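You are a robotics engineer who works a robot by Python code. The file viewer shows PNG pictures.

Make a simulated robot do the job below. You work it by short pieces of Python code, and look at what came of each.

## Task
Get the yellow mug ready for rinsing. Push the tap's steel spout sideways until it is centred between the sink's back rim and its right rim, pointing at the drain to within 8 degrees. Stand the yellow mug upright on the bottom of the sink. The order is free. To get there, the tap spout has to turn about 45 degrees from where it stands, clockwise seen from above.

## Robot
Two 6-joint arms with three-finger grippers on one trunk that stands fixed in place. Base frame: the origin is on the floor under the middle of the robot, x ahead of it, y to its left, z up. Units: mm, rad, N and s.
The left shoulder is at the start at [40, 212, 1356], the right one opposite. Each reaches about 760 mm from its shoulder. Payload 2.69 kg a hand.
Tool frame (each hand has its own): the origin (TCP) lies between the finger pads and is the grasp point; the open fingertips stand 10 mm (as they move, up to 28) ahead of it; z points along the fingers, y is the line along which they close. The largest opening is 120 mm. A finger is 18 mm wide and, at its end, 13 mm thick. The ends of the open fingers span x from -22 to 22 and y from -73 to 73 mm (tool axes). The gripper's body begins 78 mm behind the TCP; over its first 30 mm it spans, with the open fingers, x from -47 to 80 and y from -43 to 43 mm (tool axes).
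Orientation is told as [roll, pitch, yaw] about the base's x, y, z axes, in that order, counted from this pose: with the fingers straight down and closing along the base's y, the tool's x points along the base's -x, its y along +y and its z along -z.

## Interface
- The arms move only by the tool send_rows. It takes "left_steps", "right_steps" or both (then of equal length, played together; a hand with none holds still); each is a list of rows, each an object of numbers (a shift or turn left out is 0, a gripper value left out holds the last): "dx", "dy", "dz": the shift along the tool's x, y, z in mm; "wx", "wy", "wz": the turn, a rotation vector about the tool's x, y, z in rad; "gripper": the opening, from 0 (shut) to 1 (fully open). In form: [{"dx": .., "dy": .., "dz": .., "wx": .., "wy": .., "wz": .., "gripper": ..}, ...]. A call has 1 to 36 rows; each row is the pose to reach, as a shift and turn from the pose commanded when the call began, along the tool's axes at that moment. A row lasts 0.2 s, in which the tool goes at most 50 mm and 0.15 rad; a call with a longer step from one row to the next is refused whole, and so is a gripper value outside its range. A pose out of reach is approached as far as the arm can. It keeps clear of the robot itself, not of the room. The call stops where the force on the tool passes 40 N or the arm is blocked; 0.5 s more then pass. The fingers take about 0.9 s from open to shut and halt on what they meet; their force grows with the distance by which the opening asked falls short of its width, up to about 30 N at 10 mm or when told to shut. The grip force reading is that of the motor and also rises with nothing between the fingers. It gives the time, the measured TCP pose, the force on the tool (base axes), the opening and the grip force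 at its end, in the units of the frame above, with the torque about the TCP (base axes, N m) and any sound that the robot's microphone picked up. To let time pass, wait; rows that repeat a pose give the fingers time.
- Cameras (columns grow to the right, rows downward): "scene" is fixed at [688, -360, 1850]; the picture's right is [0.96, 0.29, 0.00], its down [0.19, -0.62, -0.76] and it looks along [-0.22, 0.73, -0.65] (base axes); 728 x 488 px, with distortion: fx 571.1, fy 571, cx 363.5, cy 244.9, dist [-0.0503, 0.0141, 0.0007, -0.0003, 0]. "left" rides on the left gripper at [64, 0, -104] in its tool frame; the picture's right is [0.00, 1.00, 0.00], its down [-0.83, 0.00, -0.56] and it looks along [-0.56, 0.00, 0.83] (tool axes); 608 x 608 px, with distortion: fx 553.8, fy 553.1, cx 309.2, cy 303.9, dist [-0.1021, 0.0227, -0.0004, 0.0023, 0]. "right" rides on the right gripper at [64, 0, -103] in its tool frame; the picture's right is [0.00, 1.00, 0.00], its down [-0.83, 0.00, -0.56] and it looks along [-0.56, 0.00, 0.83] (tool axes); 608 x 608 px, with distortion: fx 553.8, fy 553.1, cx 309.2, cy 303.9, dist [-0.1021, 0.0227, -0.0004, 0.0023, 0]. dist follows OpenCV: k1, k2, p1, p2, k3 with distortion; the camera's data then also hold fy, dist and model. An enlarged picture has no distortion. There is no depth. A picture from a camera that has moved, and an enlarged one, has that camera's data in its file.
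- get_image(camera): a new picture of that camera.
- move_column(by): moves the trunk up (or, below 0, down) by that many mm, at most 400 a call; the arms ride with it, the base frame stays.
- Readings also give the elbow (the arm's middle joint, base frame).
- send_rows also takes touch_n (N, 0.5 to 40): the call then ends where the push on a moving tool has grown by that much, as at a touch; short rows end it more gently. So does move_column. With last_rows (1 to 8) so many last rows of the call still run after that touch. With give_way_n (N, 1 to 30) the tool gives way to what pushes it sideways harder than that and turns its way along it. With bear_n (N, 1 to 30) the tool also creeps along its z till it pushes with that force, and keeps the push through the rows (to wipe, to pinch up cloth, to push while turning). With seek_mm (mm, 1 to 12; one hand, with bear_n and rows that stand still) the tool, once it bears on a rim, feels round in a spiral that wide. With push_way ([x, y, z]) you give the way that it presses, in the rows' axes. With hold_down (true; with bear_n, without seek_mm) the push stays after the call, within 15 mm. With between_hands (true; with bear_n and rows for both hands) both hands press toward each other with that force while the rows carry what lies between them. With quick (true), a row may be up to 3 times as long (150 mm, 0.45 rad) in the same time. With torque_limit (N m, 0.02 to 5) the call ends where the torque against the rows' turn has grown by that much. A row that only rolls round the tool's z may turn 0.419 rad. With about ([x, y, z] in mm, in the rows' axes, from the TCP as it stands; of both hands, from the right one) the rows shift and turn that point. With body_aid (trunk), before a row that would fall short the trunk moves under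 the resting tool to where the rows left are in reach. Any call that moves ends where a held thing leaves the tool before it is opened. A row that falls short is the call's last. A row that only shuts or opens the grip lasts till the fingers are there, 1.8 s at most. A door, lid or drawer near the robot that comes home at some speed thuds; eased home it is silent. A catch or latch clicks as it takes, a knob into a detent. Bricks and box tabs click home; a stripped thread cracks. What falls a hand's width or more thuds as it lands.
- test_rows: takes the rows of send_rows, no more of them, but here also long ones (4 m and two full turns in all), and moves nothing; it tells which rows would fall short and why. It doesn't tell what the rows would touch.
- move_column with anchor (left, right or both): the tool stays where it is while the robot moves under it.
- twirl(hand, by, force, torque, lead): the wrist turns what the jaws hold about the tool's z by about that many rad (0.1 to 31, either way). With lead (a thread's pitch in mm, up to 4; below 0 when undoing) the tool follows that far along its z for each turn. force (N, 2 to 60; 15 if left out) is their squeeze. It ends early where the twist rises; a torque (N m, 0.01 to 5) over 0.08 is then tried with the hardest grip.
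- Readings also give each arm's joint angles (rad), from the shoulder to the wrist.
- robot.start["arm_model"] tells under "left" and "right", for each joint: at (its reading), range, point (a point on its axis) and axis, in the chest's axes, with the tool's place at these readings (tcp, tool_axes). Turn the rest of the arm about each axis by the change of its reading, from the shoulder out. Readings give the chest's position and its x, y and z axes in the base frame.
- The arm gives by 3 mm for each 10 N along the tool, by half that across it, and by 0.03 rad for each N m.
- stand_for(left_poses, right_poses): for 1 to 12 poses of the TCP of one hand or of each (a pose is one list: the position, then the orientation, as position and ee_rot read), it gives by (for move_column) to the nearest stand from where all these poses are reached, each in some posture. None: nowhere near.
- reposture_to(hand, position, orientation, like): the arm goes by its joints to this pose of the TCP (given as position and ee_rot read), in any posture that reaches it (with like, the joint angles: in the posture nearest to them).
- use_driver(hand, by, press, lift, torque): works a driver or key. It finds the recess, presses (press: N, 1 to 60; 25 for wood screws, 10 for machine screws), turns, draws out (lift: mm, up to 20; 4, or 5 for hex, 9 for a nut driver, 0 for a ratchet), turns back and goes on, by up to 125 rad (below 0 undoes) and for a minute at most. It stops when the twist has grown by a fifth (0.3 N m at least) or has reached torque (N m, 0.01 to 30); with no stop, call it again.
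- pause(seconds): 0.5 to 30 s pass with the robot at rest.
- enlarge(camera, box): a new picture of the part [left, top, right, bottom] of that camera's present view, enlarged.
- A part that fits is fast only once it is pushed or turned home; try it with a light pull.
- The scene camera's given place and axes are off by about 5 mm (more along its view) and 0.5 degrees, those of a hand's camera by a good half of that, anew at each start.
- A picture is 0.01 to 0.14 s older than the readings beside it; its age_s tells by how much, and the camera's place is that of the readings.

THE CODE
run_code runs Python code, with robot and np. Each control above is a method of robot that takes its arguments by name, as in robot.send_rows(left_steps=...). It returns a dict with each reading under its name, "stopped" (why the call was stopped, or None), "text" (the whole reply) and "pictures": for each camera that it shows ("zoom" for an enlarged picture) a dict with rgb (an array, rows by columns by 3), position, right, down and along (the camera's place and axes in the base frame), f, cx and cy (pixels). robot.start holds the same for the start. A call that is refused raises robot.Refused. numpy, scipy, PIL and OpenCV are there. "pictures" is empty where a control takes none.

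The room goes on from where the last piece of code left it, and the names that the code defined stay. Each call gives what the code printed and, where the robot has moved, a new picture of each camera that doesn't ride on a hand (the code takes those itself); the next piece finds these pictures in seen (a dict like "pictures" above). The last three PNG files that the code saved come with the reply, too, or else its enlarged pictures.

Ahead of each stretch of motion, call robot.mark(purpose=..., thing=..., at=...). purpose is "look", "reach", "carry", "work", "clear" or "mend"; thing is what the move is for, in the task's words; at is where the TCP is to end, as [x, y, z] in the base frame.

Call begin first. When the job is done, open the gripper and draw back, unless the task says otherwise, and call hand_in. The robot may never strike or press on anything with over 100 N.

Request:
begin()

```text
The code runs in /workdir/runs/start0.
time: 0.0
left_position: [275.0, 403.6, 1332.7]
left_ee_rot: [-0.001, -0.002, -0.001]
left_wrist_force: [0.2, -0.7, 0.3]
left_wrist_torque: [-0.01, 0.02, -0.03]
left_finger_gap: 119.9
left_finger_force: 0.1
left_joint angles: [0.161, 2.258, 0.0, 1.876, 2.274, -1.534, 0.236]
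left_elbow: [36.8, 435.4, 1544.0]
right_position: [552.0, -211.5, 1135.7]
right_ee_rot: [-0.001, 0.0, 0.0]
right_wrist_force: [0.2, 0.4, -0.8]
right_wrist_torque: [-0.02, 0.05, -0.01]
right_finger_gap: 120.0
right_finger_force: 0.0
right_joint angles: [1.218, 0.0, 0.0, 0.791, 0.0, -2.011, 0.0]
right_elbow: [324.5, -212.7, 1281.2]
trunk travel left (down, up): [-483.0, 15.0]
chest position: [-0.2, 0.4, 1357.2]
chest axes: [[1.0, 0.0, -0.0002], [0.0, 1.0, -0.0002], [0.0002, 0.0002, 1.0]]
at 0 s; pictures: scene
```

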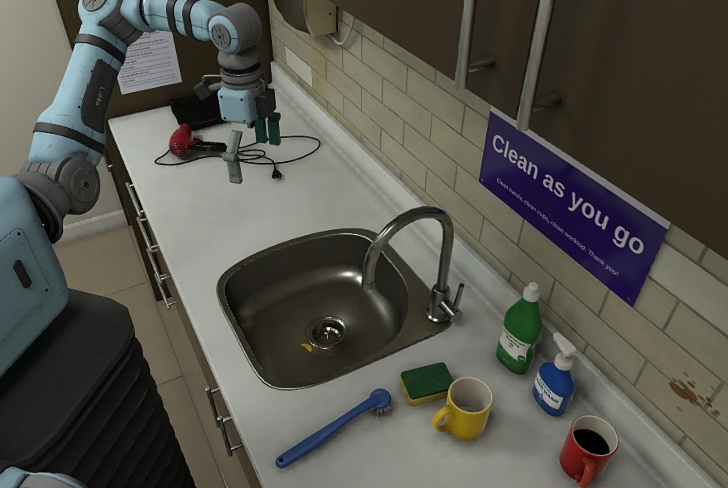

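```python
from PIL import Image
import cv2, json
print(robot.start.keys())
print(robot.start['arm_model'])
P={}
for c in ['scene','left','right']:
    r=robot.get_image(camera=c)
    p=r['pictures'][c]; P[c]=p
    print(c,{k:v for k,v in p.items() if k!='rgb'})
    Image.fromarray(p['rgb']).save(c+'0.png')
```

```text
dict_keys(['stopped', 'text', 'time', 'left_position', 'left_ee_rot', 'left_wrist_force', 'left_wrist_torque', 'left_finger_gap', 'left_finger_force', 'left_joint angles', 'left_elbow', 'right_position', 'right_ee_rot', 'right_wrist_force', 'right_wrist_torque', 'right_finger_gap', 'right_finger_force', 'right_joint angles', 'right_elbow', 'trunk travel left (down, up)', 'chest position', 'chest axes', 'pictures', 'arm_model'])
{'left': {'at': [0.16005, 2.25933, 0.0, 1.8771, 2.27364, -1.53397, 0.2351], 'range': [[-1.15192, 2.96706], [-0.40143, 2.56563], [0.0, 0.0], [0.03491, 2.51327], [-2.86234, 2.86234], [-2.00713, 2.00713], [-3.00197, 3.00197]], 'point': [[39.8, 147.2, 0.1], [39.8, 211.8, 0.1], [30.9, 279.7, 55.3], [37.4, 438.2, 188.5], [117.3, 440.8, 203.5], [275.1, 403.0, 197.5], [275.1, 403.0, 142.5]], 'axis': [[0.0, -1.0, -0.0002], [0.9872, 0.0, 0.1596], [0.0, 0.0, 0.0], [0.1232, 0.6355, -0.7622], [-0.9718, 0.2328, 0.037], [-0.233, -0.9725, -0.0004], [0.0001, -0.0004, 1.0]], 'slides': [False, False, False, False, False, False, False], 'tcp': [275.1, 403.0, -22.9], 'tool_axes': [[-1.0, 0.0, 0.0001], [0.0, 1.0, 0.0004], [-0.0001, 0.0004, -1.0]]}, 'right': {'at': [1.21772, 0.00017, 0.0, 0.79151, 0.00035, -2.0101, 0.0007], 'range': [[-1.15192, 2.96706], [-0.40143, 2.56563], [0.0, 0.0], [0.03491, 2.51327], [-2.86234, 2.86234], [-2.00713, 2.00713], [-3.00197, 3.00197]], 'point': [[39.8, -147.6, 0.1], [39.8, -212.3, 0.1], [122.3, -212.3, -30.3], [324.4, -212.3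, -75.2], [405.4, -212.3, -67.9], [552.4, -212.3, 1.1], [552.4, -212.3, -53.9]], 'axis': [[0.0, -1.0, -0.0002], [-0.3457, 0.0002, -0.9384], [0.0, 0.0, 0.0], [-0.0001, -1.0, -0.0001], [0.9054, -0.0002, 0.4246], [0.0, -1.0, -0.0004], [-0.0007, 0.0004, -1.0]], 'slides': [False, False, False, False, False, False, False], 'tcp': [552.3, -212.2, -219.3], 'tool_axes': [[-1.0, 0.0006, 0.0007], [0.0006, 1.0, 0.0004], [-0.0007, 0.0004, -1.0]]}}
scene {'position': array([ 688., -360., 1850.]), 'right': array([0.9573, 0.2892, 0.    ]), 'down': array([ 0.1872, -0.6197, -0.7622]), 'along': array([-0.2205,  0.7296, -0.6474]), 'f': 571.1, 'cx': 363.5, 'cy': 244.9, 'fy': 571.0, 'dist': array([-0.0503,  0.0141,  0.0007, -0.0003,  0.    ]), 'model': 'radial', 'age_s': 0.031}
left {'position': array([ 211. ,  405.1, 1436.2]), 'right': array([ 0.0042,  1.    , -0.0011]), 'down': array([ 0.8319, -0.0028,  0.555 ]), 'along': array([ 0.555 , -0.0033, -0.8319]), 'f': 553.8, 'cx': 309.2, 'cy': 303.9, 'fy': 553.1, 'dist': array([-0.1021,  0.0227, -0.0004,  0.0023,  0.    ]), 'model': 'radial', 'age_s': 0.025}
right {'position': array([ 487.1, -212. , 1240.1]), 'right': array([-4.3e-03,  1.0e+00,  9.0e-04]), 'down': array([0.8319, 0.003 , 0.5549]), 'along': array([ 0.5549,  0.0031, -0.8319]), 'f': 553.8, 'cx': 309.2, 'cy': 303.9, 'fy': 553.1, 'dist': array([-0.1021,  0.0227, -0.0004,  0.0023,  0.    ]), 'model': 'radial', 'age_s': 0.019}
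at 0 s; pictures: scene0.png, left0.png, right0.png
```

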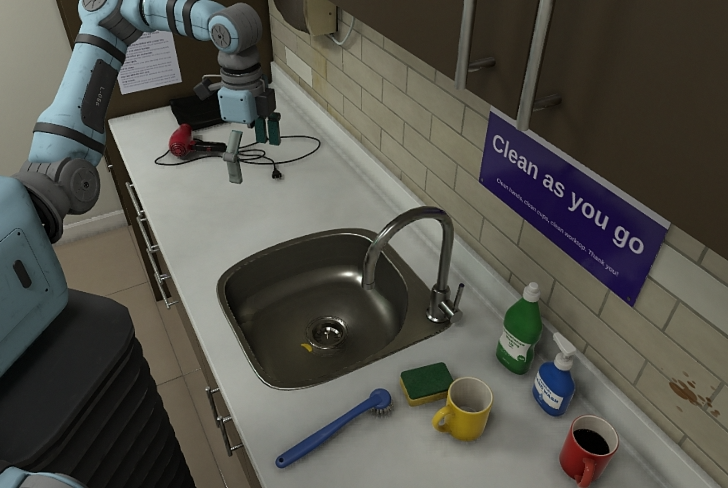

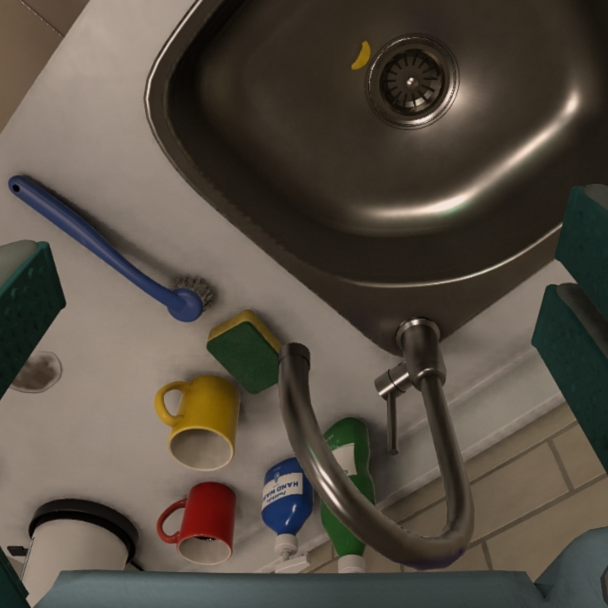

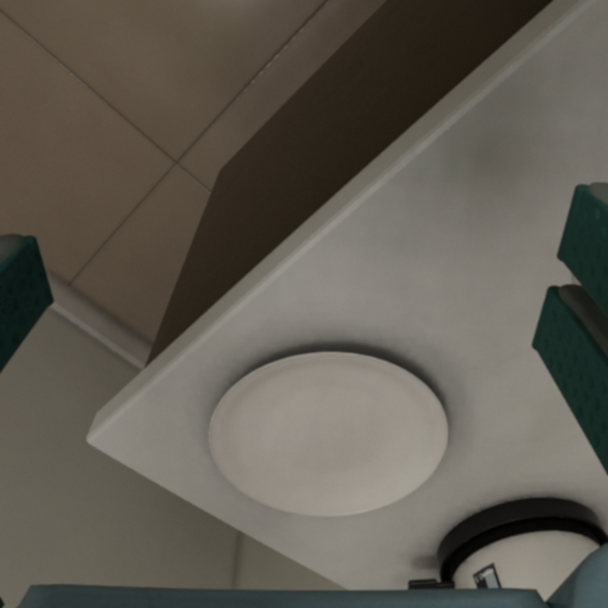

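```python
Z={}
def zoom(cam,box,name):
    r=robot.enlarge(camera=cam,box=box); p=r['pictures']['zoom']; Z[name]=p
    Image.fromarray(p['rgb']).save(name+'.png')
    print(name,p['rgb'].shape,{k:v for k,v in p.items() if k!='rgb'})
    return p
zoom('scene',[290,185,490,365],'s_tap')
zoom('scene',[385,345,515,455],'s_mug')
zoom('scene',[200,200,480,420],'s_sink')
```

```text
s_tap (485, 728, 3) {'position': array([ 688., -360., 1850.]), 'right': array([0.9573, 0.2892, 0.    ]), 'down': array([ 0.1872, -0.6197, -0.7622]), 'along': array([-0.2205,  0.7296, -0.6474]), 'f': 1533.2, 'cx': 292.2, 'cy': 161.4, 'age_s': 0.031}
s_mug (485, 728, 3) {'position': array([ 688., -360., 1850.]), 'right': array([0.9573, 0.2892, 0.    ]), 'down': array([ 0.1872, -0.6197, -0.7622]), 'along': array([-0.2205,  0.7296, -0.6474]), 'f': 2478.9, 'cx': -14.9, 'cy': -435.2, 'age_s': 0.031}
s_sink (485, 728, 3) {'position': array([ 688., -360., 1850.]), 'right': array([0.9573, 0.2892, 0.    ]), 'down': array([ 0.1872, -0.6197, -0.7622]), 'along': array([-0.2205,  0.7296, -0.6474]), 'f': 1250.6, 'cx': 415.9, 'cy': 98.8, 'age_s': 0.031}
at 0 s; pictures: s_tap.png, s_mug.png, s_sink.png
```

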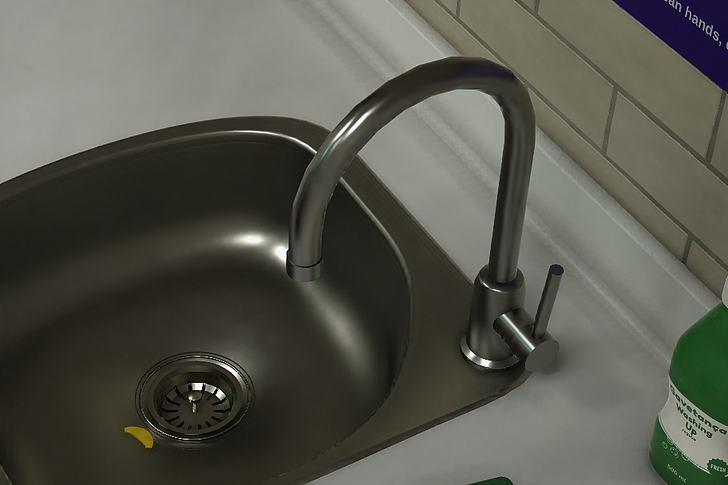

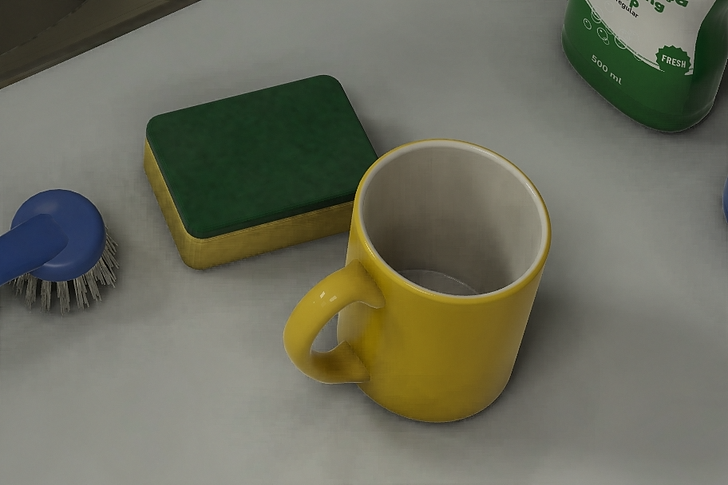

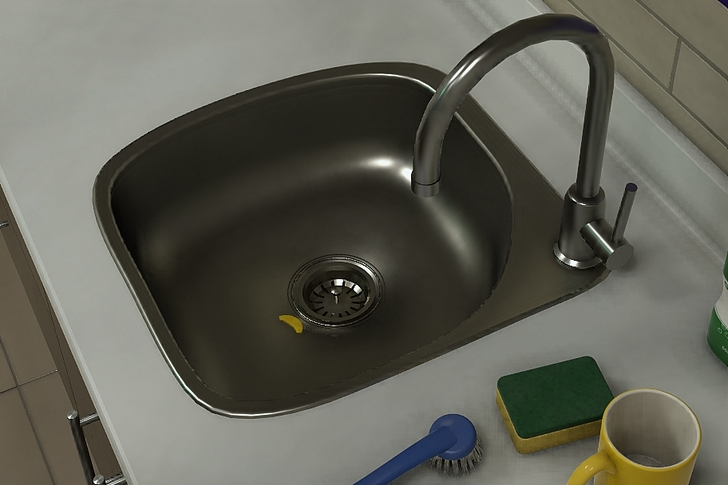

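```python
zoom('left',[240,300,520,580],'l_tap')
zoom('left',[130,350,270,490],'l_mug')
zoom('left',[330,10,490,170],'l_drain')
```

```text
l_tap (608, 608, 3) {'position': array([ 211. ,  405.1, 1436.2]), 'right': array([ 0.0042,  1.    , -0.0011]), 'down': array([ 0.8319, -0.0028,  0.555 ]), 'along': array([ 0.555 , -0.0033, -0.8319]), 'f': 1155.7, 'cx': 150.5, 'cy': 8.1, 'age_s': 0.025}
l_mug (608, 608, 3) {'position': array([ 211. ,  405.1, 1436.2]), 'right': array([ 0.0042,  1.    , -0.0011]), 'down': array([ 0.8319, -0.0028,  0.555 ]), 'along': array([ 0.555 , -0.0033, -0.8319]), 'f': 2327.5, 'cx': 772.9, 'cy': -194.6, 'age_s': 0.025}
l_drain (608, 608, 3) {'position': array([ 211. ,  405.1, 1436.2]), 'right': array([ 0.0042,  1.    , -0.0011]), 'down': array([ 0.8319, -0.0028,  0.555 ]), 'along': array([ 0.555 , -0.0033, -0.8319]), 'f': 1974.7, 'cx': -67.0, 'cy': 1088.7, 'age_s': 0.025}
at 0 s; pictures: l_tap.png, l_mug.png, l_drain.png
```

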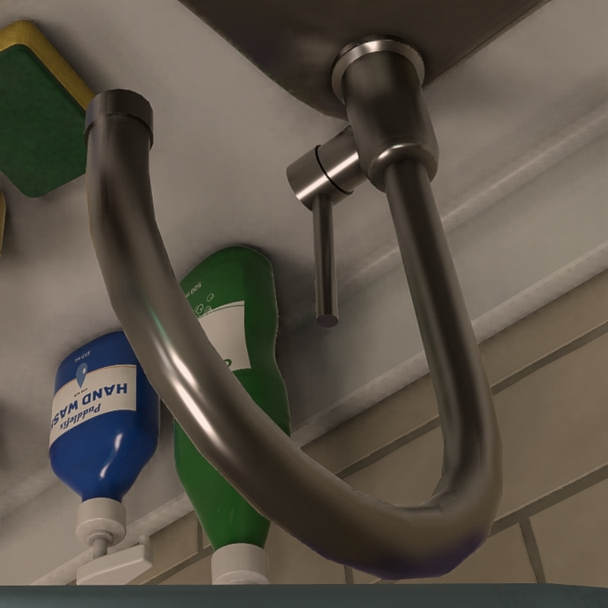

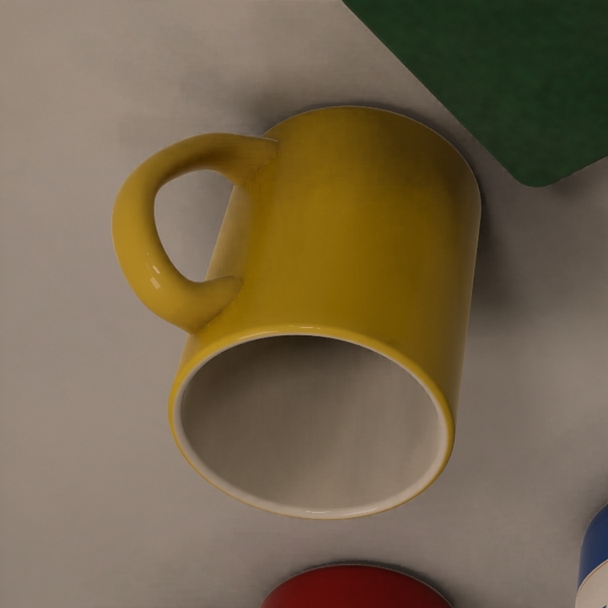

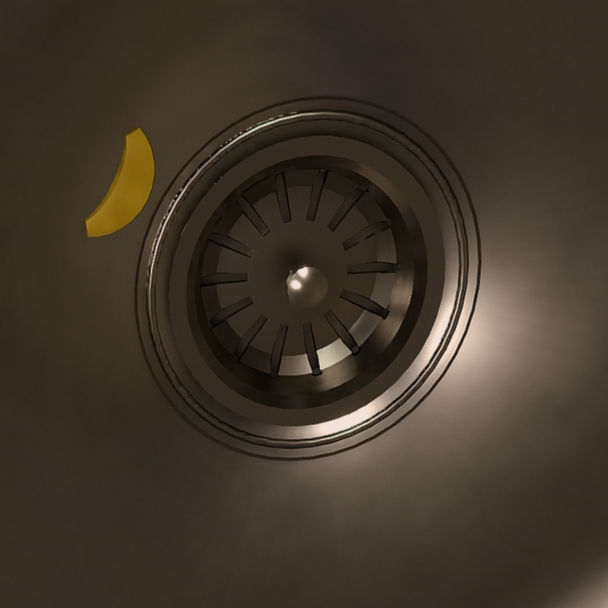

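```python
def ray(p,u,v):
    if 'dist' in p:
        K=np.array([[p['f'],0,p['cx']],[0,p.get('fy',p['f']),p['cy']],[0,0,1]])
        x,y=cv2.undistortPoints(np.array([[[u,v]]],float),K,np.array(p['dist'],float))[0,0]
    else:
        x=(u-p['cx'])/p['f']; y=(v-p['cy'])/p['f']
    d=np.array(p['along'])+x*np.array(p['right'])+y*np.array(p['down'])
    return np.array(p['position'],float),d/np.linalg.norm(d)
def proj(p,X):
    X=np.atleast_2d(X)-p['position']
    x=X@p['right']/(X@p['along']); y=X@p['down']/(X@p['along'])
    if 'dist' in p:
        k1,k2,p1,p2,k3=p['dist']; r2=x*x+y*y; s=1+k1*r2+k2*r2**2
        x,y=x*s+2*p1*x*y+p2*(r2+2*x*x), y*s+p1*(r2+2*y*y)+2*p2*x*y
    return np.c_[p['cx']+p['f']*x,p['cy']+p.get('fy',p['f'])*y]
def tri(*obs):
    A=np.zeros((3,3));b=np.zeros(3);R=[]
    for p,u,v in obs:
        o,d=ray(p,u,v);M=np.eye(3)-np.outer(d,d);A+=M;b+=M@o;R.append((o,M))
    X=np.linalg.solve(A,b)
    return X.round(1),[round(float(np.linalg.norm(M@(X-o))),1) for o,M in R]
def onz(p,u,v,z):
    o,d=ray(p,u,v);return o+d*(z-o[2])/d[2]
np.set_printoptions(suppress=True,precision=3,linewidth=150)
print('drain knob',tri((Z['s_tap'],195,396),(Z['l_drain'],307,285)))
print('drain ring c',tri((Z['s_tap'],195,400),(Z['l_drain'],308,278)))
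print('peel ends',tri((Z['s_tap'],124,430),(Z['l_drain'],135,130)),tri((Z['s_tap'],149,447),(Z['l_drain'],88,230)))
print('lever top',tri((Z['s_tap'],557,270),(Z['l_tap'],327,321)))
print('spout tip',tri((Z['s_tap'],304,270),(Z['l_tap'],120,112)))
print('base',tri((Z['s_tap'],490,346),(Z['l_tap'],378,75)))
print('body top',tri((Z['s_tap'],501,277),(Z['l_tap'],404,166)))
print('mug rim c',tri((Z['s_mug'],452,220),(Z['l_mug'],311,422)))
print('sponge corner',tri((Z['s_mug'],328,78),(P['left'],288,365)))
print('brush hole',tri((P['scene'],282,461),(P['left'],16,187)))
print('brush head',tri((Z['s_mug'],58,232),(P['left'],185,305)))
print('red mug rim',tri((P['scene'],595,435),(P['left'],205,549)))
```

```text
drain knob (array([339. , 515.5, 775. ]), [9.8, 9.8])
drain ring c (array([338.3, 516.9, 767.8]), [9.9, 9.9])
peel ends (array([293.1, 458.6, 775.7]), [10.9, 10.9]) (array([321.5, 445.6, 777.2]), [10.3, 10.3])
lever top (array([ 642.8,  483.9, 1052.9]), [6.1, 6.1])
spout tip (array([ 476.9,  387.3, 1096.7]), [7.6, 7.6])
base (array([597.4, 525.1, 914.6]), [7.8, 7.8])
body top (array([598. , 526.8, 992.1]), [6.1, 6.1])
mug rim c (array([701.5, 271.3, 995.6]), [7.0, 7.0])
sponge corner (array([633.3, 375.8, 929.9]), [2.9, 2.9])
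brush hole (array([408. ,  96.6, 911.7]), [8.3, 8.3])
brush head (array([540.6, 261.7, 932.4]), [8.1, 8.1])
red mug rim (array([914.9, 251.4, 993.8]), [5.6, 5.6])
at 0 s; pictures: none, as the robot has not moved
```

```python
p=zoom('scene',[190,90,320,200],'s_grip')
im=p['rgb'].copy()
T=np.array([275,403.6,1332.7])
for dx,dy in [(-9,-60),(9,-60),(-9,-73),(9,-73),(-22,60),(-4,60),(4,60),(22,60),(22,73),(-22,73)]:
    u,v=proj(p,T+[dx,dy,-10])[0]; cv2.circle(im,(int(round(u)),int(round(v))),2,(255,0,0),-1); print(dx,dy,u,v)
Image.fromarray(im).resize((1456,970),Image.LANCZOS).save('s_grip.png')
zoom('left',[130,0,608,400],'l_sink')
zoom('left',[150,260,310,420],'l_sponge')
```

```text
s_grip (485, 728, 3) {'position': array([ 688., -360., 1850.]), 'right': array([0.957, 0.289, 0.   ]), 'down': array([ 0.187, -0.62 , -0.762]), 'along': array([-0.221,  0.73 , -0.647]), 'f': 2488.1, 'cx': 839.8, 'cy': 681.0, 'age_s': 0.031}
-9 -60 313.44663942761383 384.05912105319715
9 -60 356.65943701488925 391.69349667808683
-9 -73 298.156413219421 402.42019991371916
9 -73 341.7429357236464 410.2100747178329
-22 60 412.633628425731 225.86924536400846
-4 60 452.4491222379649 232.22909232714528
4 60 470.2431578908829 235.07138643864954
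22 60 510.5029100833137 241.5021961110134
22 73 522.5240120204296 226.2071590772195
-22 73 425.42943809629185 210.8573761967071
l_sink (608, 608, 3) {'position': array([ 211. ,  405.1, 1436.2]), 'right': array([ 0.004,  1.   , -0.001]), 'down': array([ 0.832, -0.003,  0.555]), 'along': array([ 0.555, -0.003, -0.832]), 'f': 669.8, 'cx': 226.8, 'cy': 402.6, 'age_s': 0.025}
l_sponge (608, 608, 3) {'position': array([ 211. ,  405.1, 1436.2]), 'right': array([ 0.004,  1.   , -0.001]), 'down': array([ 0.832, -0.003,  0.555]), 'along': array([ 0.555, -0.003, -0.832]), 'f': 2072.7, 'cx': 604.9, 'cy': 166.3, 'age_s': 0.025}
at 0 s; pictures: s_grip.png, l_sink.png, l_sponge.png
```

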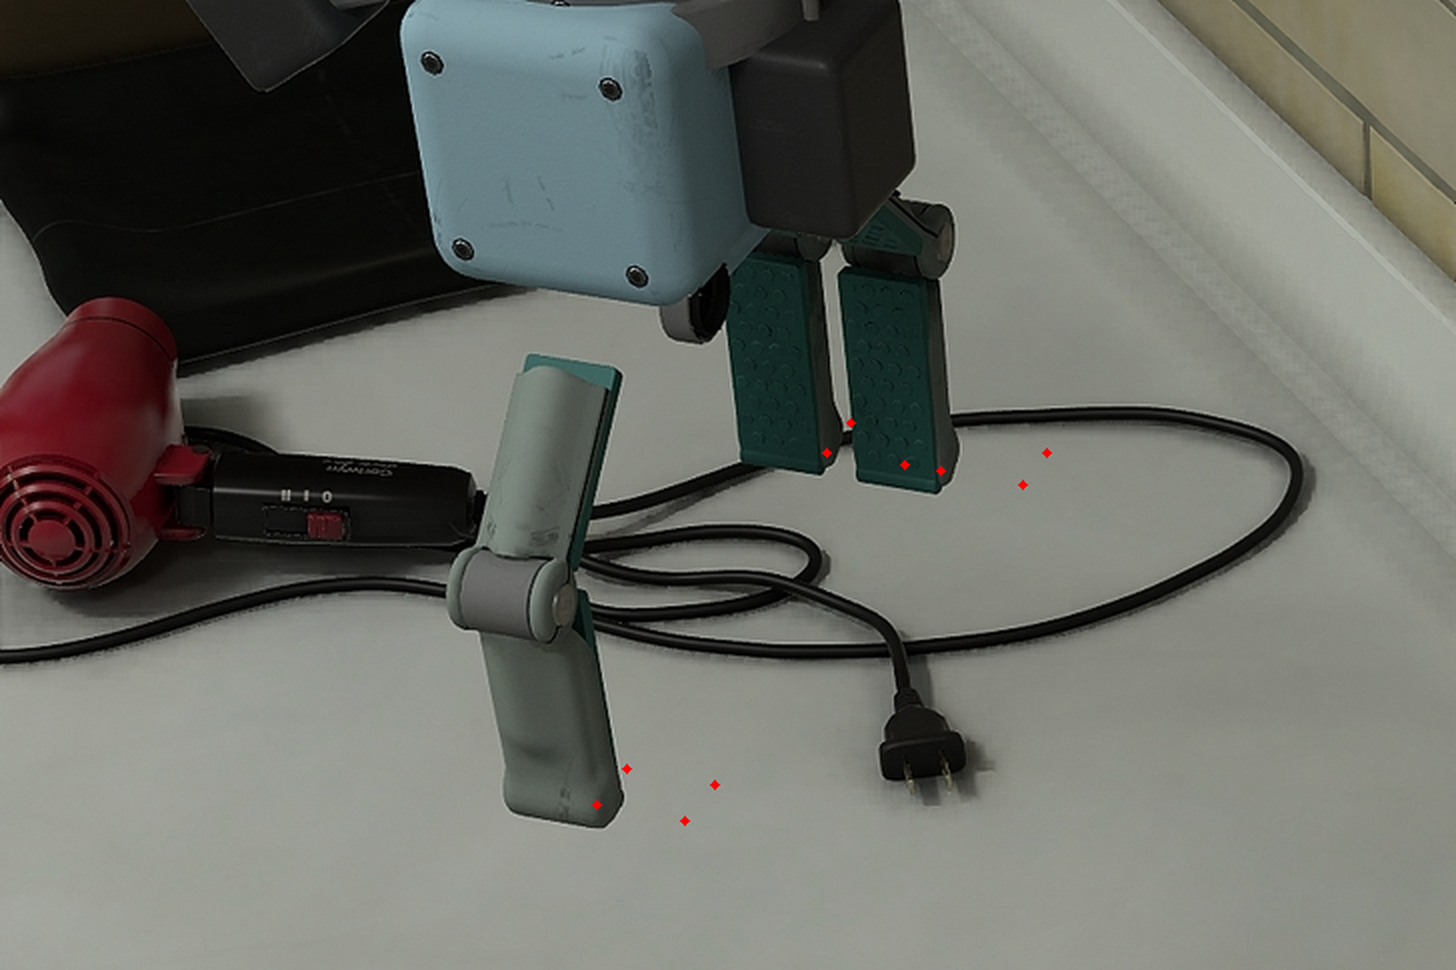

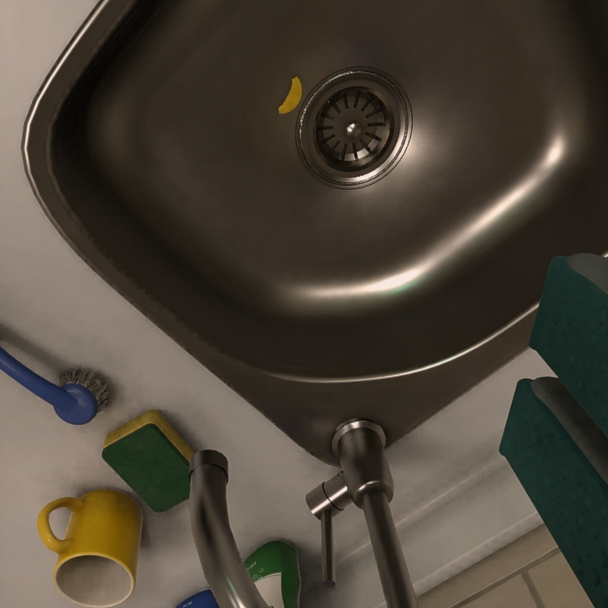

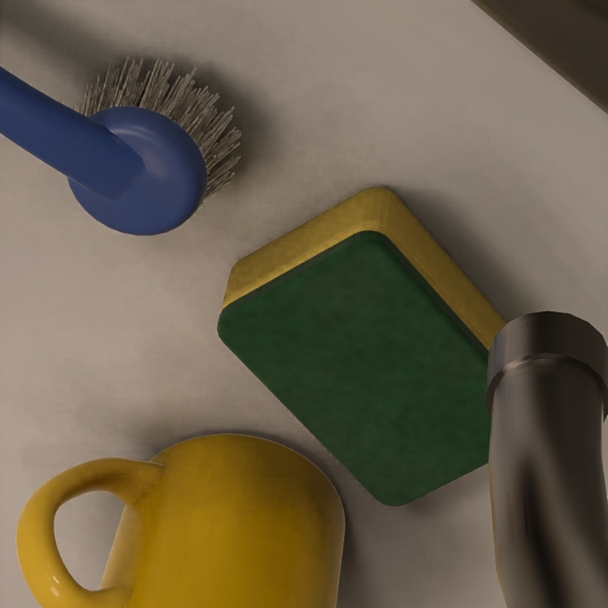

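```python
from scipy.optimize import least_squares
from scipy.spatial.transform import Rotation as Rot
def corr(p,c):
    # c: rotvec and shift in the camera's own axes
    B=np.array([p['right'],p['down'],p['along']]).T
    U,_,Vt=np.linalg.svd(B);B=U@Vt
    B2=B@Rot.from_rotvec(c[:3]).as_matrix()
    q=dict(p);q['right'],q['down'],q['along']=B2.T;q['position']=np.array(p['position'])+B@c[3:]
    return q
Z['scene']=P['scene'];Z['left']=P['left']
pairs={'knob':[('s_tap',195,396),('l_drain',307,285)],'ring':[('s_tap',195,400),('l_drain',308,278)],
'peel1':[('s_tap',124,430),('l_drain',133,131)],'peel2':[('s_tap',149,447),('l_drain',87,229)],
'lever':[('s_tap',557,270),('l_tap',327,321)],'base':[('s_tap',490,346),('l_tap',378,75)],'btop':[('s_tap',501,277),('l_tap',404,166)],
'mug':[('s_mug',452,220),('l_mug',311,422)],'hole':[('scene',282,461),('left',16,187)],'head':[('s_mug',58,232),('l_sponge',137,173)],
'red':[('scene',595,435),('left',205,549)],'sp1':[('s_mug',149,121),('l_sponge',372,233)],'sp2':[('s_mug',194,235),('l_sponge',219,322)]}
known=[(T+[-22,60,-10],'s_grip',741/2,462/2),(T+[-4,60,-10],'s_grip',822/2,474/2),(T+[4,60,-10],'s_grip',857/2,480/2),(T+[22,60,-10],'s_grip',938/2,493/2),(T+[0,-73,-10],'s_grip',552/2,820/2)]
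names=list(pairs)
X0=np.array([tri(*[(Z[n],u,v) for n,u,v in pairs[k]])[0] for k in names])
def res(x):
    cs,cl=x[:6],x[6:12];X=x[12:].reshape(-1,3);r=[]
    for k,Xi in zip(names,X):
        for n,u,v in pairs[k]:
            q=corr(Z[n],cs if n[0]=='s' else cl); r+=list((proj(q,Xi)[0]-[u,v])/q['f']/0.0012)
    for Xi,n,u,v in known:
        q=corr(Z[n],cs); r+=list((proj(q,Xi)[0]-[u,v])/q['f']/0.0015)
    r+=list(cs[:3]/0.009)+list(cs[3:]/[5,5,9])+list(cl[:3]/0.005)+list(cl[3:]/3)
    return np.array(r)
s=least_squares(res,np.r_[np.zeros(12),X0.ravel()],x_scale='jac')
cs,cl=s.x[:6],s.x[6:12];print(cs,cl,s.cost)
for k,Xi in zip(names,s.x[12:].reshape(-1,3)):print(k,Xi.round(1))
C=lambda n:corr(Z[n],cs if n[0]=='s' else cl)
print('tip',tri((C('s_tap'),304,270),(C('l_tap'),120,112)))
# top-down rectified views
def ortho(p,z,x0=50,x1=950,y0=0,y1=850,s=1):
    xs=np.arange(x1,x0,-1/s);ys=np.arange(y1,y0,-1/s)
    XX,YY=np.meshgrid(xs,ys,indexing='ij')
    uv=proj(p,np.c_[XX.ravel(),YY.ravel(),np.full(XX.size,z)]).astype(np.float32)
    im=cv2.remap(p['rgb'],uv[:,0].reshape(XX.shape),uv[:,1].reshape(XX.shape),cv2.INTER_LINEAR)
    im=(255*(im/255.)**0.65).astype(np.uint8)
    for x in range(int(np.ceil(x0/100))*100,x1,100):
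        cv2.line(im,(0,int((x1-x)*s)),(im.shape[1],int((x1-x)*s)),(0,255,255),1);cv2.putText(im,f'x{x}',(2,int((x1-x)*s)-2),0,0.4,(255,255,0))
    for y in range(int(np.ceil(y0/100))*100,y1,100):
        cv2.line(im,(int((y1-y)*s),0),(int((y1-y)*s),im.shape[0]),(0,255,255),1);cv2.putText(im,f'y{y}',(int((y1-y)*s)+2,12),0,0.4,(255,255,0))
    return im
Image.fromarray(np.hstack([ortho(C('scene'),905),ortho(C('left'),905)])).save('ortho.png')
```

```text
[ 0.002  0.012  0.001  4.297 -0.633  1.736] [-0.     0.     0.001  0.029 -0.074 -0.936] 3.389560796968443
knob [348.3 524.5 766.3]
ring [347.6 525.9 759. ]
peel1 [302.3 465.8 770.4]
peel2 [330.2 452.8 771.1]
lever [ 656.7  490.2 1047.4]
base [611.1 533.6 906.2]
btop [611.6 534.7 984.2]
mug [712.7 273.8 992.7]
hole [414.8 100.9 911. ]
head [550.4 265.3 929.6]
red [927.4 252.9 991.3]
sp1 [573.5 333.4 928.9]
sp2 [607.7 282.8 927.3]
tip (array([ 487.6,  391.9, 1092.3]), [0.3, 0.3])
at 0 s; pictures: ortho.png
```

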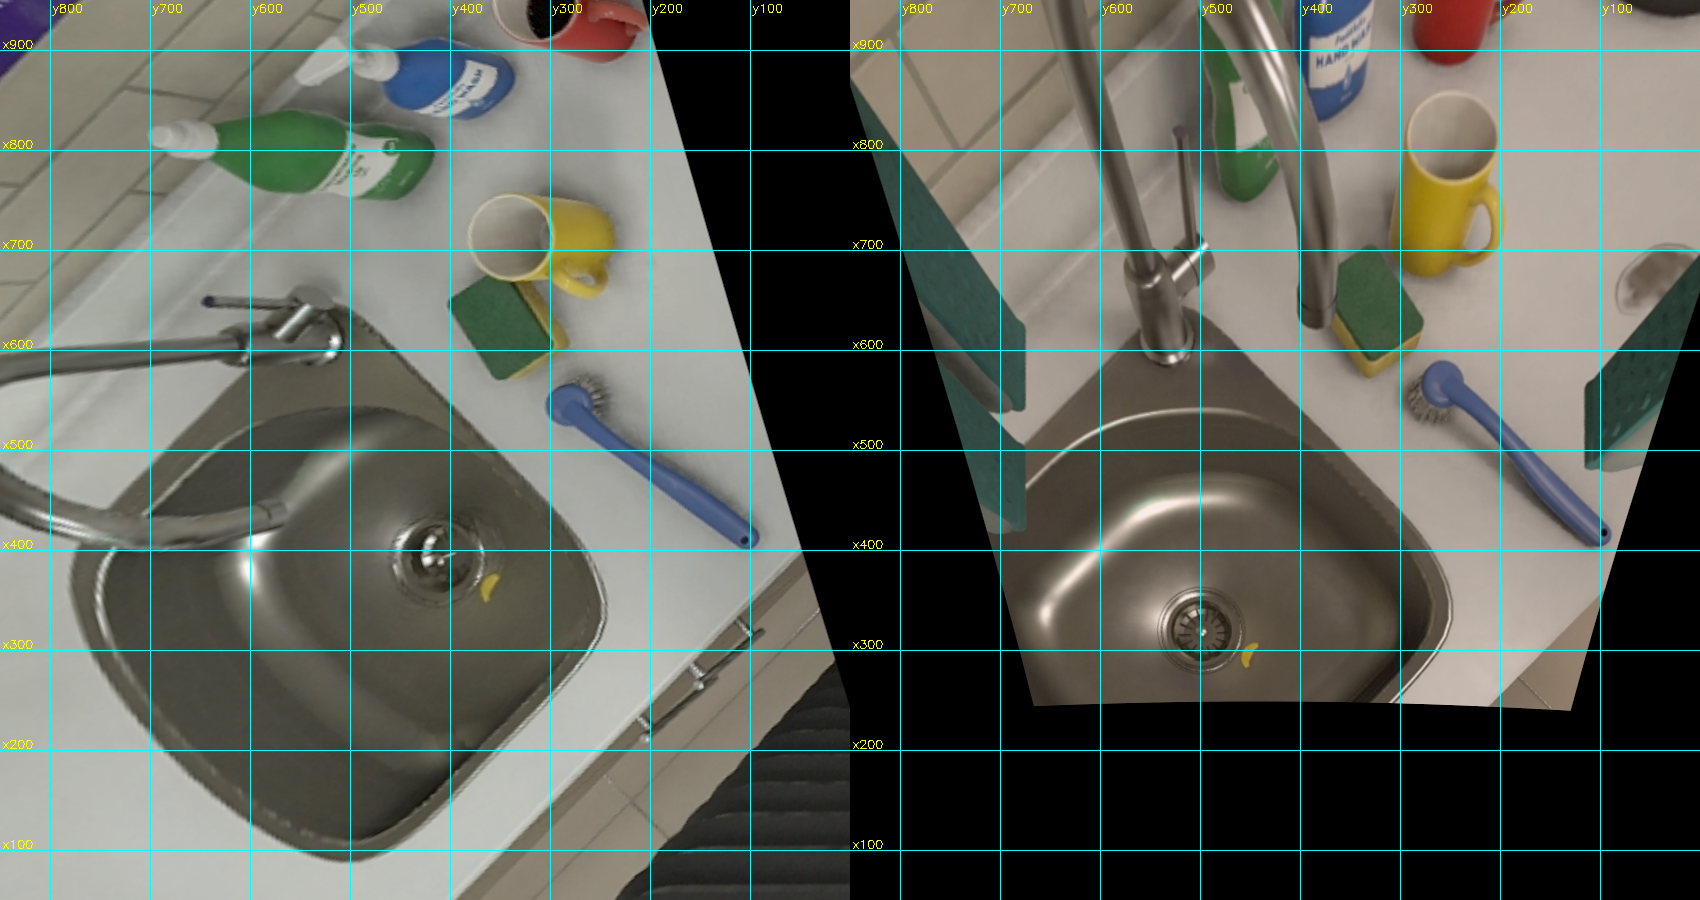

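```python
for n,pts in [('s_mug',[(353,205),(551,232),(440,139),(462,304)]),('l_mug',[(168,412),(455,432),(305,325),(322,519)])]:
    print(n,[onz(C(n),u,v,992).round(1) for u,v in pts])
print('handle top root',tri((C('s_mug'),368,285),(C('l_mug'),218,308)))
print('handle low root',tri((C('s_mug'),356,362),(C('l_mug'),258,162)))
print('handle outer',tri((C('s_mug'),297,337),(C('l_mug'),133,225)))
base=np.array([611.3,534]);tip=np.array([487.6,391.9]);d=(tip-base)/np.linalg.norm(tip-base);nrm=np.array([-d[1],d[0],0])
for u,v in [(504,260),(513,190),(519,125),(510,92),(485,75),(455,72),(420,83),(385,104),(350,135),(322,175),(308,215),(304,250),(304,270)]:
    o,dd=ray(C('s_tap'),u,v);t=(np.r_[base,0]-o)@nrm/(dd@nrm);X=o+t*dd;print(round((X[:2]-base)@d,1),round(X[2],1))
Image.fromarray(np.hstack([ortho(C('s_sink'),767,100,600,270,770,1.6),ortho(C('left'),767,100,600,270,770,1.6)])).save('ortho.png')
```

```text
s_mug [array([672.4, 269.7, 992. ]), array([752. , 279.8, 992. ]), array([701.9, 312.9, 992. ]), array([721.9, 235.9, 992. ])]
l_mug [array([709.3, 234.4, 992. ]), array([717.8, 313.6, 992. ]), array([675.3, 276.5, 992. ]), array([754.5, 272.2, 992. ])]
handle top root (array([685.4, 247.2, 974.5]), [1.4, 1.4])
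handle low root (array([685.7, 248.1, 915.6]), [0.4, 0.4])
handle outer (array([662.7, 223.7, 963.6]), [2.8, 2.8])
-2.2 1003.7
-1.8 1077.9
0.8 1142.8
13.8 1178.7
39.4 1204.2
67.0 1217.9
96.9 1220.6
125.6 1214.5
153.4 1199.8
175.4 1174.5
186.1 1143.3
188.9 1111.7
188.7 1092.2
at 0 s; pictures: ortho.png
```

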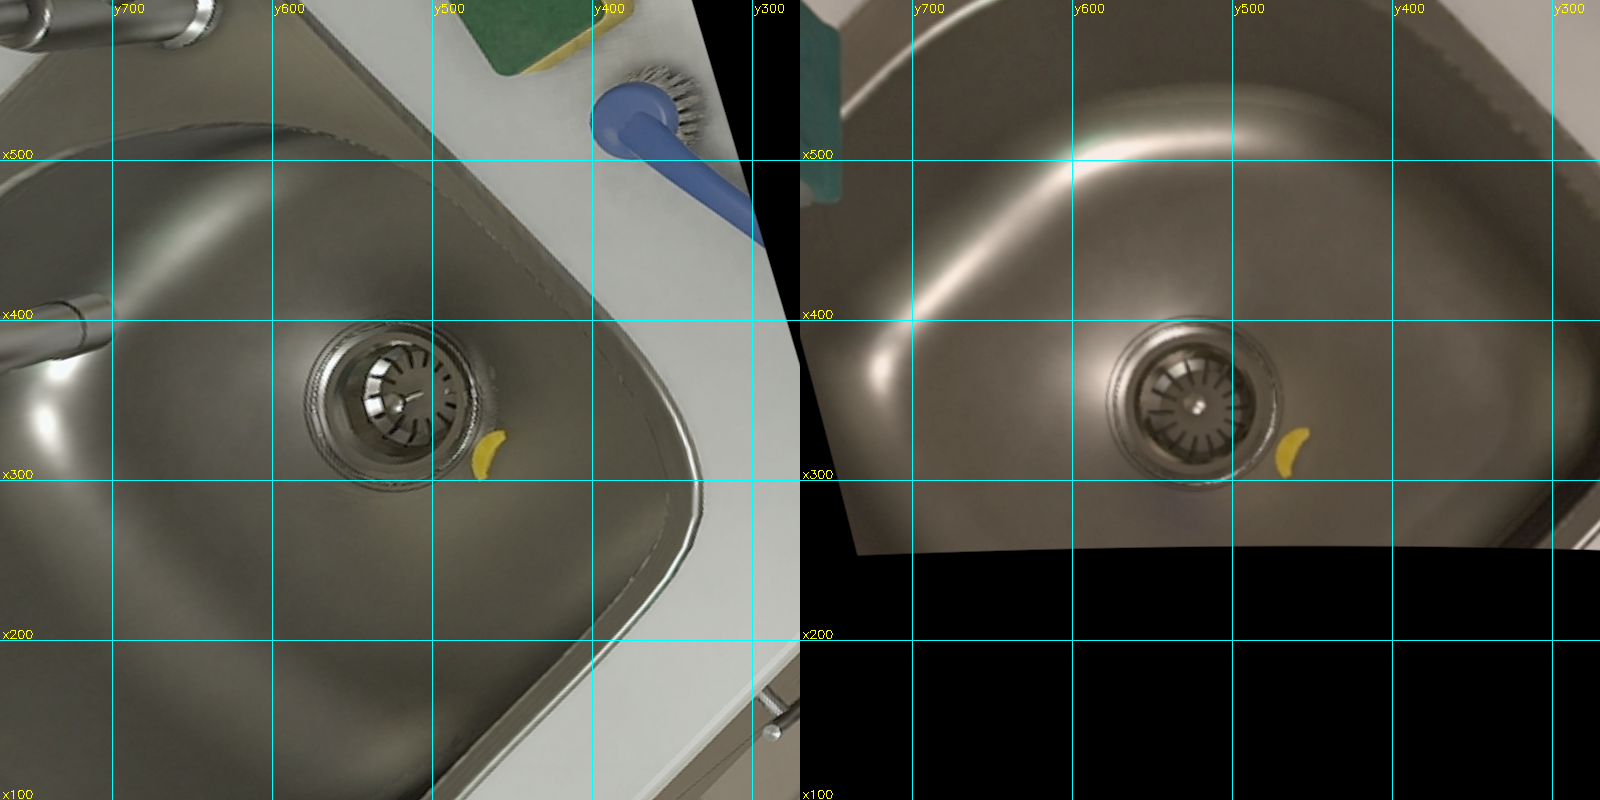

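```python
S=C('scene')
for u,v in [(262,488),(160,250),(108,120)]: X=onz(S,u,v,900);print('front edge',X.round(),(X[0]+X[1])/2**.5)
for u,v in [(700,450),(420,195)]: X=onz(S,u,v,950);print('upstand top',X.round(),(X[0]+X[1])/2**.5)
for z in [1350,1400,1450,1500]:
    print(z,[ (onz(S,u,v,z).round(), round((onz(S,u,v,z)[:2].sum())/2**.5)) for u,v in [(340,8),(727,248)]])
M=robot.start['arm_model']['left']
q0=np.array(M['at']);PT=np.array(M['point']);AX=np.array(M['axis']);RG=np.array(M['range'])
TA=np.array(M['tool_axes']).T;TC=np.array(M['tcp'])
idx=[0,1,3,4,5,6]
def fk(q,cz=1357.2,pts=False):
    R=np.eye(3);t=np.zeros(3);out=[]
    for i in range(7):
        out.append(R@PT[i]+t+[0,0,cz])
        if i==2: continue
        Ri=Rot.from_rotvec(AX[i]/np.linalg.norm(AX[i])*(q[i]-q0[i])).as_matrix()
        t=R@(PT[i]-Ri@PT[i])+t;R=R@Ri
    p=R@TC+t+[0,0,cz]
    return (p,R@TA,np.array(out)) if pts else (p,R@TA)
def full(x): q=np.zeros(7);q[idx]=x;return q
def ik(p,R,qs,cz=1357.2):
    def f(x):
        pp,RR=fk(full(x),cz);return np.r_[pp-p,200*Rot.from_matrix(RR@R.T).as_rotvec()]
    s=least_squares(f,np.clip(np.array(qs)[idx],RG[idx,0]+1e-4,RG[idx,1]-1e-4),bounds=(RG[idx,0],RG[idx,1]),max_nfev=60)
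    return full(s.x),np.linalg.norm(s.fun)
R0=np.diag([-1.,1,-1])
def ori(az,tilt,roll=0):
    return Rot.from_euler('z',az,degrees=True).as_matrix()@Rot.from_euler('y',-tilt,degrees=True).as_matrix()@R0@Rot.from_euler('z',roll,degrees=True).as_matrix()
def rpy(R): return Rot.from_matrix(R@R0.T).as_euler('xyz')
def Rof(e): return Rot.from_euler('xyz',e).as_matrix()@R0
rng=np.random.default_rng(0)
def allik(p,R,cz,n=14):
    sol=[]
    for _ in range(n):
        q,e=ik(np.array(p,float),R,full(rng.uniform(RG[idx,0],RG[idx,1])),cz)
        if e<0.5 and not any(np.abs(q-s).max()<0.05 for s in sol): sol.append(q)
    return sol
import time;t0=time.time()
for cz in [1357,1250,1180]:
  for tilt in [50,60,70]:
    for az,roll in [(5,0)]:
        R=ori(az,tilt,roll)
        for q in allik([713,274,960],R,cz): print(cz,tilt,az,roll,q.round(2),fk(q,cz,True)[2][3].round())
print(time.time()-t0)
```

```text
front edge [398.  50. 900.] 316.54307686152816
front edge [-108.  553.  900.] 314.76459441328836
front edge [-663. 1115.  900.] 319.4093918295116
upstand top [1118.  302.  950.] 1004.1292775173135
upstand top [489. 911. 950.] 989.7602483284387
1350 [(array([ 192., 1143., 1350.]), 944), (array([1012.,  349., 1350.]), 962)]
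1400 [(array([ 242.,  993., 1400.]), 873), (array([ 980.,  278., 1400.]), 890)]
1450 [(array([ 292.,  843., 1450.]), 802), (array([ 948.,  207., 1450.]), 817)]
1500 [(array([ 342.,  692., 1500.]), 731), (array([ 916.,  137., 1500.]), 744)]
1250 50 5 0 [ 1.05  0.09  0.    0.52  0.04 -0.7   0.01] [ 307.  239. 1128.]
1250 60 5 0 [ 0.89  0.09  0.    0.73  0.03 -0.57  0.03] [ 284.  239. 1087.]
1250 70 5 0 [ 0.8   0.09  0.    0.75  0.   -0.33  0.06] [ 269.  238. 1067.]
1180 50 5 0 [ 1.06  0.1   0.    0.78  0.04 -0.98  0.02] [ 308.  241. 1062.]
1180 60 5 0 [ 0.91  0.1   0.    0.97  0.03 -0.83  0.03] [ 287.  242. 1023.]
1180 70 5 0 [ 0.81  0.1   0.    1.03  0.02 -0.62  0.06] [270. 241. 998.]
6.146292209625244
at 0 s; pictures: none, as the robot has not moved
```

```python
zoom('scene',[170,0,320,130],'s_hand')
qn=np.array([1,0.1,0,0.8,0,-0.8,0.])
qs=np.array(robot.start['left_joint angles'])
for cz in [1230,1200,1170]:
  for tilt in [50,55]:
    for az in [15,20,25,30]:
        q,e=ik(np.array([715,275,962.]),ori(az,tilt),qn,cz);print(cz,tilt,az,q.round(2),round(e,1),fk(q,cz,True)[2][3].round())
for tgt in [[574,224,1230],[560,220,1300]]:
    q,e=ik(np.array(tgt,float),ori(22,55),qn,1357);print(tgt,q,e)
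    for s_ in np.linspace(0,1,11):
        p,R,pts=fk(qs+(q-qs)*s_,1357,True);print(round(s_,1),p.round(),R[:,2].round(2),'wrist',pts[5].round(),'elbow',pts[3].round())
```

```text
s_hand (485, 728, 3) {'position': array([ 688., -360., 1850.]), 'right': array([0.957, 0.289, 0.   ]), 'down': array([ 0.187, -0.62 , -0.762]), 'along': array([-0.221,  0.73 , -0.647]), 'f': 2077.1, 'cx': 800.2, 'cy': 904.3, 'age_s': 0.031}
1230 50 15 [ 1.09  0.04  0.    0.54 -0.23 -0.78  0.33] 0.0 [ 312.  223. 1118.]
1230 50 20 [ 1.14  0.01  0.    0.43 -0.37 -0.76  0.5 ] 0.0 [ 318.  215. 1132.]
1230 50 25 [ 1.24 -0.01  0.    0.21 -0.55 -0.7   0.73] 1.9 [ 326.  208. 1160.]
1230 50 30 [ 1.24 -0.03  0.    0.21 -0.64 -0.74  0.86] 7.6 [ 326.  202. 1160.]
1230 55 15 [ 0.99  0.03  0.    0.68 -0.27 -0.74  0.35] 0.0 [ 300.  222. 1093.]
1230 55 20 [ 1.03  0.    0.    0.6  -0.42 -0.74  0.53] 0.0 [ 305.  213. 1102.]
1230 55 25 [ 1.09 -0.02  0.    0.46 -0.59 -0.73  0.73] 0.0 [ 313.  205. 1120.]
1230 55 30 [ 1.21 -0.05  0.    0.21 -0.78 -0.69  0.99] 2.9 [ 323.  198. 1152.]
1200 50 15 [ 1.09  0.04  0.    0.66 -0.21 -0.9   0.29] 0.0 [ 312.  223. 1088.]
1200 50 20 [ 1.12  0.01  0.    0.59 -0.33 -0.9   0.44] 0.0 [ 316.  215. 1098.]
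1200 50 25 [ 1.18 -0.02  0.    0.45 -0.46 -0.87  0.6 ] 0.0 [ 322.  207. 1115.]
1200 50 30 [ 1.29 -0.04  0.    0.21 -0.61 -0.8   0.82] 2.5 [ 329.  201. 1147.]
1200 55 15 [ 1.    0.03  0.    0.78 -0.24 -0.85  0.31] 0.0 [ 301.  222. 1065.]
1200 55 20 [ 1.03  0.    0.    0.72 -0.38 -0.86  0.46] 0.0 [ 305.  213. 1073.]
1200 55 25 [ 1.08 -0.03  0.    0.62 -0.51 -0.86  0.62] 0.0 [ 311.  204. 1085.]
1200 55 30 [ 1.16 -0.05  0.    0.44 -0.66 -0.84  0.81] 0.0 [ 319.  197. 1108.]
1170 50 15 [ 1.11  0.04  0.    0.74 -0.19 -1.    0.26] 0.0 [ 315.  224. 1065.]
1170 50 20 [ 1.14  0.01  0.    0.67 -0.3  -0.99  0.4 ] 0.0 [ 318.  215. 1073.]
1170 50 25 [ 1.19 -0.02  0.    0.57 -0.42 -0.98  0.54] 0.0 [ 322.  207. 1086.]
1170 50 30 [ 1.28 -0.04  0.    0.36 -0.55 -0.93  0.73] 0.0 [ 329.  200. 1114.]
1170 55 15 [ 1.03  0.04  0.    0.86 -0.22 -0.95  0.28] 0.0 [ 305.  222. 1042.]
1170 55 20 [ 1.05  0.    0.    0.8  -0.35 -0.95  0.41] 0.0 [ 308.  213. 1049.]
1170 55 25 [ 1.09 -0.03  0.    0.72 -0.47 -0.95  0.55] 0.0 [ 313.  204. 1059.]
1170 55 30 [ 1.15 -0.05  0.    0.58 -0.6  -0.94  0.72] 0.0 [ 319.  196. 1077.]
[574, 224, 1230] [ 0.758 -0.215  0.     1.83  -0.525 -1.638  0.149] 3.0645739938465013e-13
0.0 [ 275.  403. 1334.] [ 0. -0. -1.] wrist [ 275.  403. 1555.] elbow [  37.  438. 1545.]
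0.1 [ 302.  443. 1300.] [ 0.12  0.03 -0.99] wrist [ 274.  437. 1518.] elbow [  39.  477. 1485.]
0.2 [ 336.  468. 1263.] [ 0.25  0.05 -0.97] wrist [ 280.  457. 1476.] elbow [  51.  500. 1419.]
0.3 [ 376.  479. 1229.] [ 0.37  0.07 -0.92] wrist [ 294.  463. 1432.] elbow [  71.  505. 1351.]
0.4 [ 420.  474. 1200.] [ 0.49  0.1  -0.87] wrist [ 313.  453. 1391.] elbow [  99.  492. 1288.]
0.5 [ 464.  456. 1179.] [ 0.58  0.13 -0.8 ] wrist [ 336.  428. 1356.] elbow [ 133.  462. 1232.]
0.6 [ 505.  425. 1168.] [ 0.66  0.16 -0.74] wrist [ 360.  390. 1331.] elbow [ 168.  417. 1189.]
0.7 [ 539.  384. 1168.] [ 0.71  0.2  -0.68] wrist [ 383.  340. 1317.] elbow [ 202.  359. 1160.]
0.8 [ 563.  334. 1179.] [ 0.74  0.24 -0.63] wrist [ 400.  283. 1317.] elbow [ 230.  293. 1147.]
0.9 [ 576.  280. 1200.] [ 0.76  0.27 -0.59] wrist [ 409.  220. 1331.] elbow [ 250.  221. 1151.]
1.0 [ 574.  224. 1230.] [ 0.76  0.31 -0.57] wrist [ 407.  156. 1356.] elbow [ 257.  149. 1168.]
[560, 220, 1300] [ 0.938 -0.239  0.     1.864 -0.572 -1.833  0.066] 1.1695976964327812e-11
0.0 [ 275.  403. 1334.] [ 0. -0. -1.] wrist [ 275.  403. 1555.] elbow [  37.  438. 1545.]
0.1 [ 298.  444. 1303.] [ 0.12  0.03 -0.99] wrist [ 271.  437. 1522.] elbow [  37.  477. 1484.]
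0.2 [ 332.  470. 1271.] [ 0.25  0.07 -0.97] wrist [ 276.  456. 1483.] elbow [  49.  500. 1418.]
0.3 [ 373.  481. 1241.] [ 0.38  0.1  -0.92] wrist [ 289.  460. 1444.] elbow [  72.  504. 1351.]
0.4 [ 418.  477. 1219.] [ 0.49  0.13 -0.86] wrist [ 310.  449. 1409.] elbow [ 105.  491. 1290.]
0.5 [ 464.  458. 1207.] [ 0.59  0.16 -0.79] wrist [ 334.  423. 1382.] elbow [ 145.  460. 1239.]
0.6 [ 506.  426. 1206.] [ 0.66  0.19 -0.72] wrist [ 360.  384. 1366.] elbow [ 187.  414. 1201.]
0.7 [ 539.  384. 1216.] [ 0.71  0.23 -0.66] wrist [ 382.  334. 1362.] elbow [ 227.  355. 1180.]
0.8 [ 562.  333. 1236.] [ 0.74  0.26 -0.62] wrist [ 398.  276. 1372.] elbow [ 259.  287. 1176.]
0.9 [ 569.  278. 1265.] [ 0.76  0.29 -0.59] wrist [ 402.  214. 1394.] elbow [ 280.  215. 1187.]
1.0 [ 560.  220. 1300.] [ 0.76  0.31 -0.57] wrist [ 393.  152. 1426.] elbow [ 286.  142. 1211.]
at 0 s; pictures: s_hand.png
```

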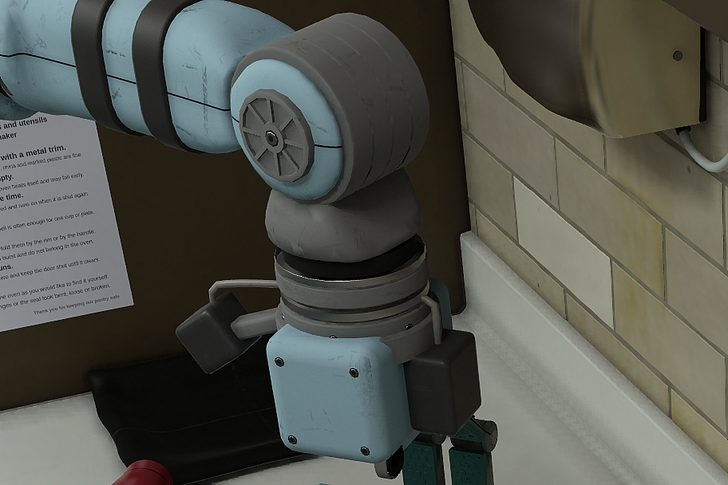

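```python
def box(x0,x1,y0,y1,z0,z1,st=12):
    g=[np.linspace(a,b,max(2,int(abs(b-a)/st)+1)) for a,b in((x0,x1),(y0,y1),(z0,z1))]
    return np.array(np.meshgrid(*g)).reshape(3,-1).T
def handpts(gap=120):
    h=gap/2; tipz=10+18*np.sqrt(max(0,1-(gap/120)**2))
    return np.vstack([box(-22,22,h,h+16,-45,tipz),box(-12,12,-h-16,-h,-45,tipz),box(-24,24,25,max(h+12,43),-80,-45),box(-12,12,-max(h+12,43),-25,-80,-45),
      box(-50,40,-45,45,-165,-78),box(48,92,-18,18,-135,-92),box(-45,45,-50,50,-265,-165,20)])
def spoutpts(az):
    d=np.array([np.cos(np.radians(az)),np.sin(np.radians(az))])
    rz=[(0,z) for z in np.arange(905,1127,8)]+[(94-94*np.cos(a),1127+94*np.sin(a)) for a in np.linspace(0,np.pi,36)]+[(188,z) for z in np.arange(1127,1085,-8)]
    return np.array([np.r_[base+r*d,z] for r,z in rz])
from scipy.spatial import cKDTree
def clr(p,R,az=229,gap=120,extra=None):
    H=handpts(gap)@R.T+p
    if extra is not None:H=np.vstack([H,extra])
    return cKDTree(spoutpts(az)).query(H)[0].min()-13
for tgt in [[420,190,1200],[450,190,1200],[480,190,1200],[450,190,1250],[450,150,1230],[480,150,1230],[420,190,1170],[500,200,1350]]:
  for az,tilt in [(20,55),(10,55),(0,55),(10,40),(0,40)]:
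    q,e=ik(np.array(tgt,float),ori(az,tilt),qn,1357)
    if e>0.5: continue
    path=[fk(qs+(q-qs)*s_,1357) for s_ in np.linspace(0,1,25)]
    ps=np.array([p for p,R in path]);u=(ps[-1]-ps[0]);u/=np.linalg.norm(u);dev=np.linalg.norm(np.cross(ps-ps[0],u),axis=1).max()
    print(tgt,az,tilt,q.round(2),'clr',round(min(clr(p,R) for p,R in path)),'dev',round(dev),'sink',round(min(ps[0,2],ps[-1,2])-ps[:,2].min()))
```

```text
[450, 190, 1200] 0 55 [ 0.42 -0.18  0.    2.47 -0.16 -1.92 -0.15] clr 12 dev 148 sink 67
[480, 190, 1200] 10 55 [ 0.45 -0.36  0.    2.31 -0.46 -1.74 -0.17] clr -8 dev 159 sink 68
[480, 190, 1200] 0 55 [ 0.47 -0.15  0.    2.34 -0.14 -1.85 -0.11] clr -6 dev 149 sink 62
at 0 s; pictures: none, as the robot has not moved
```

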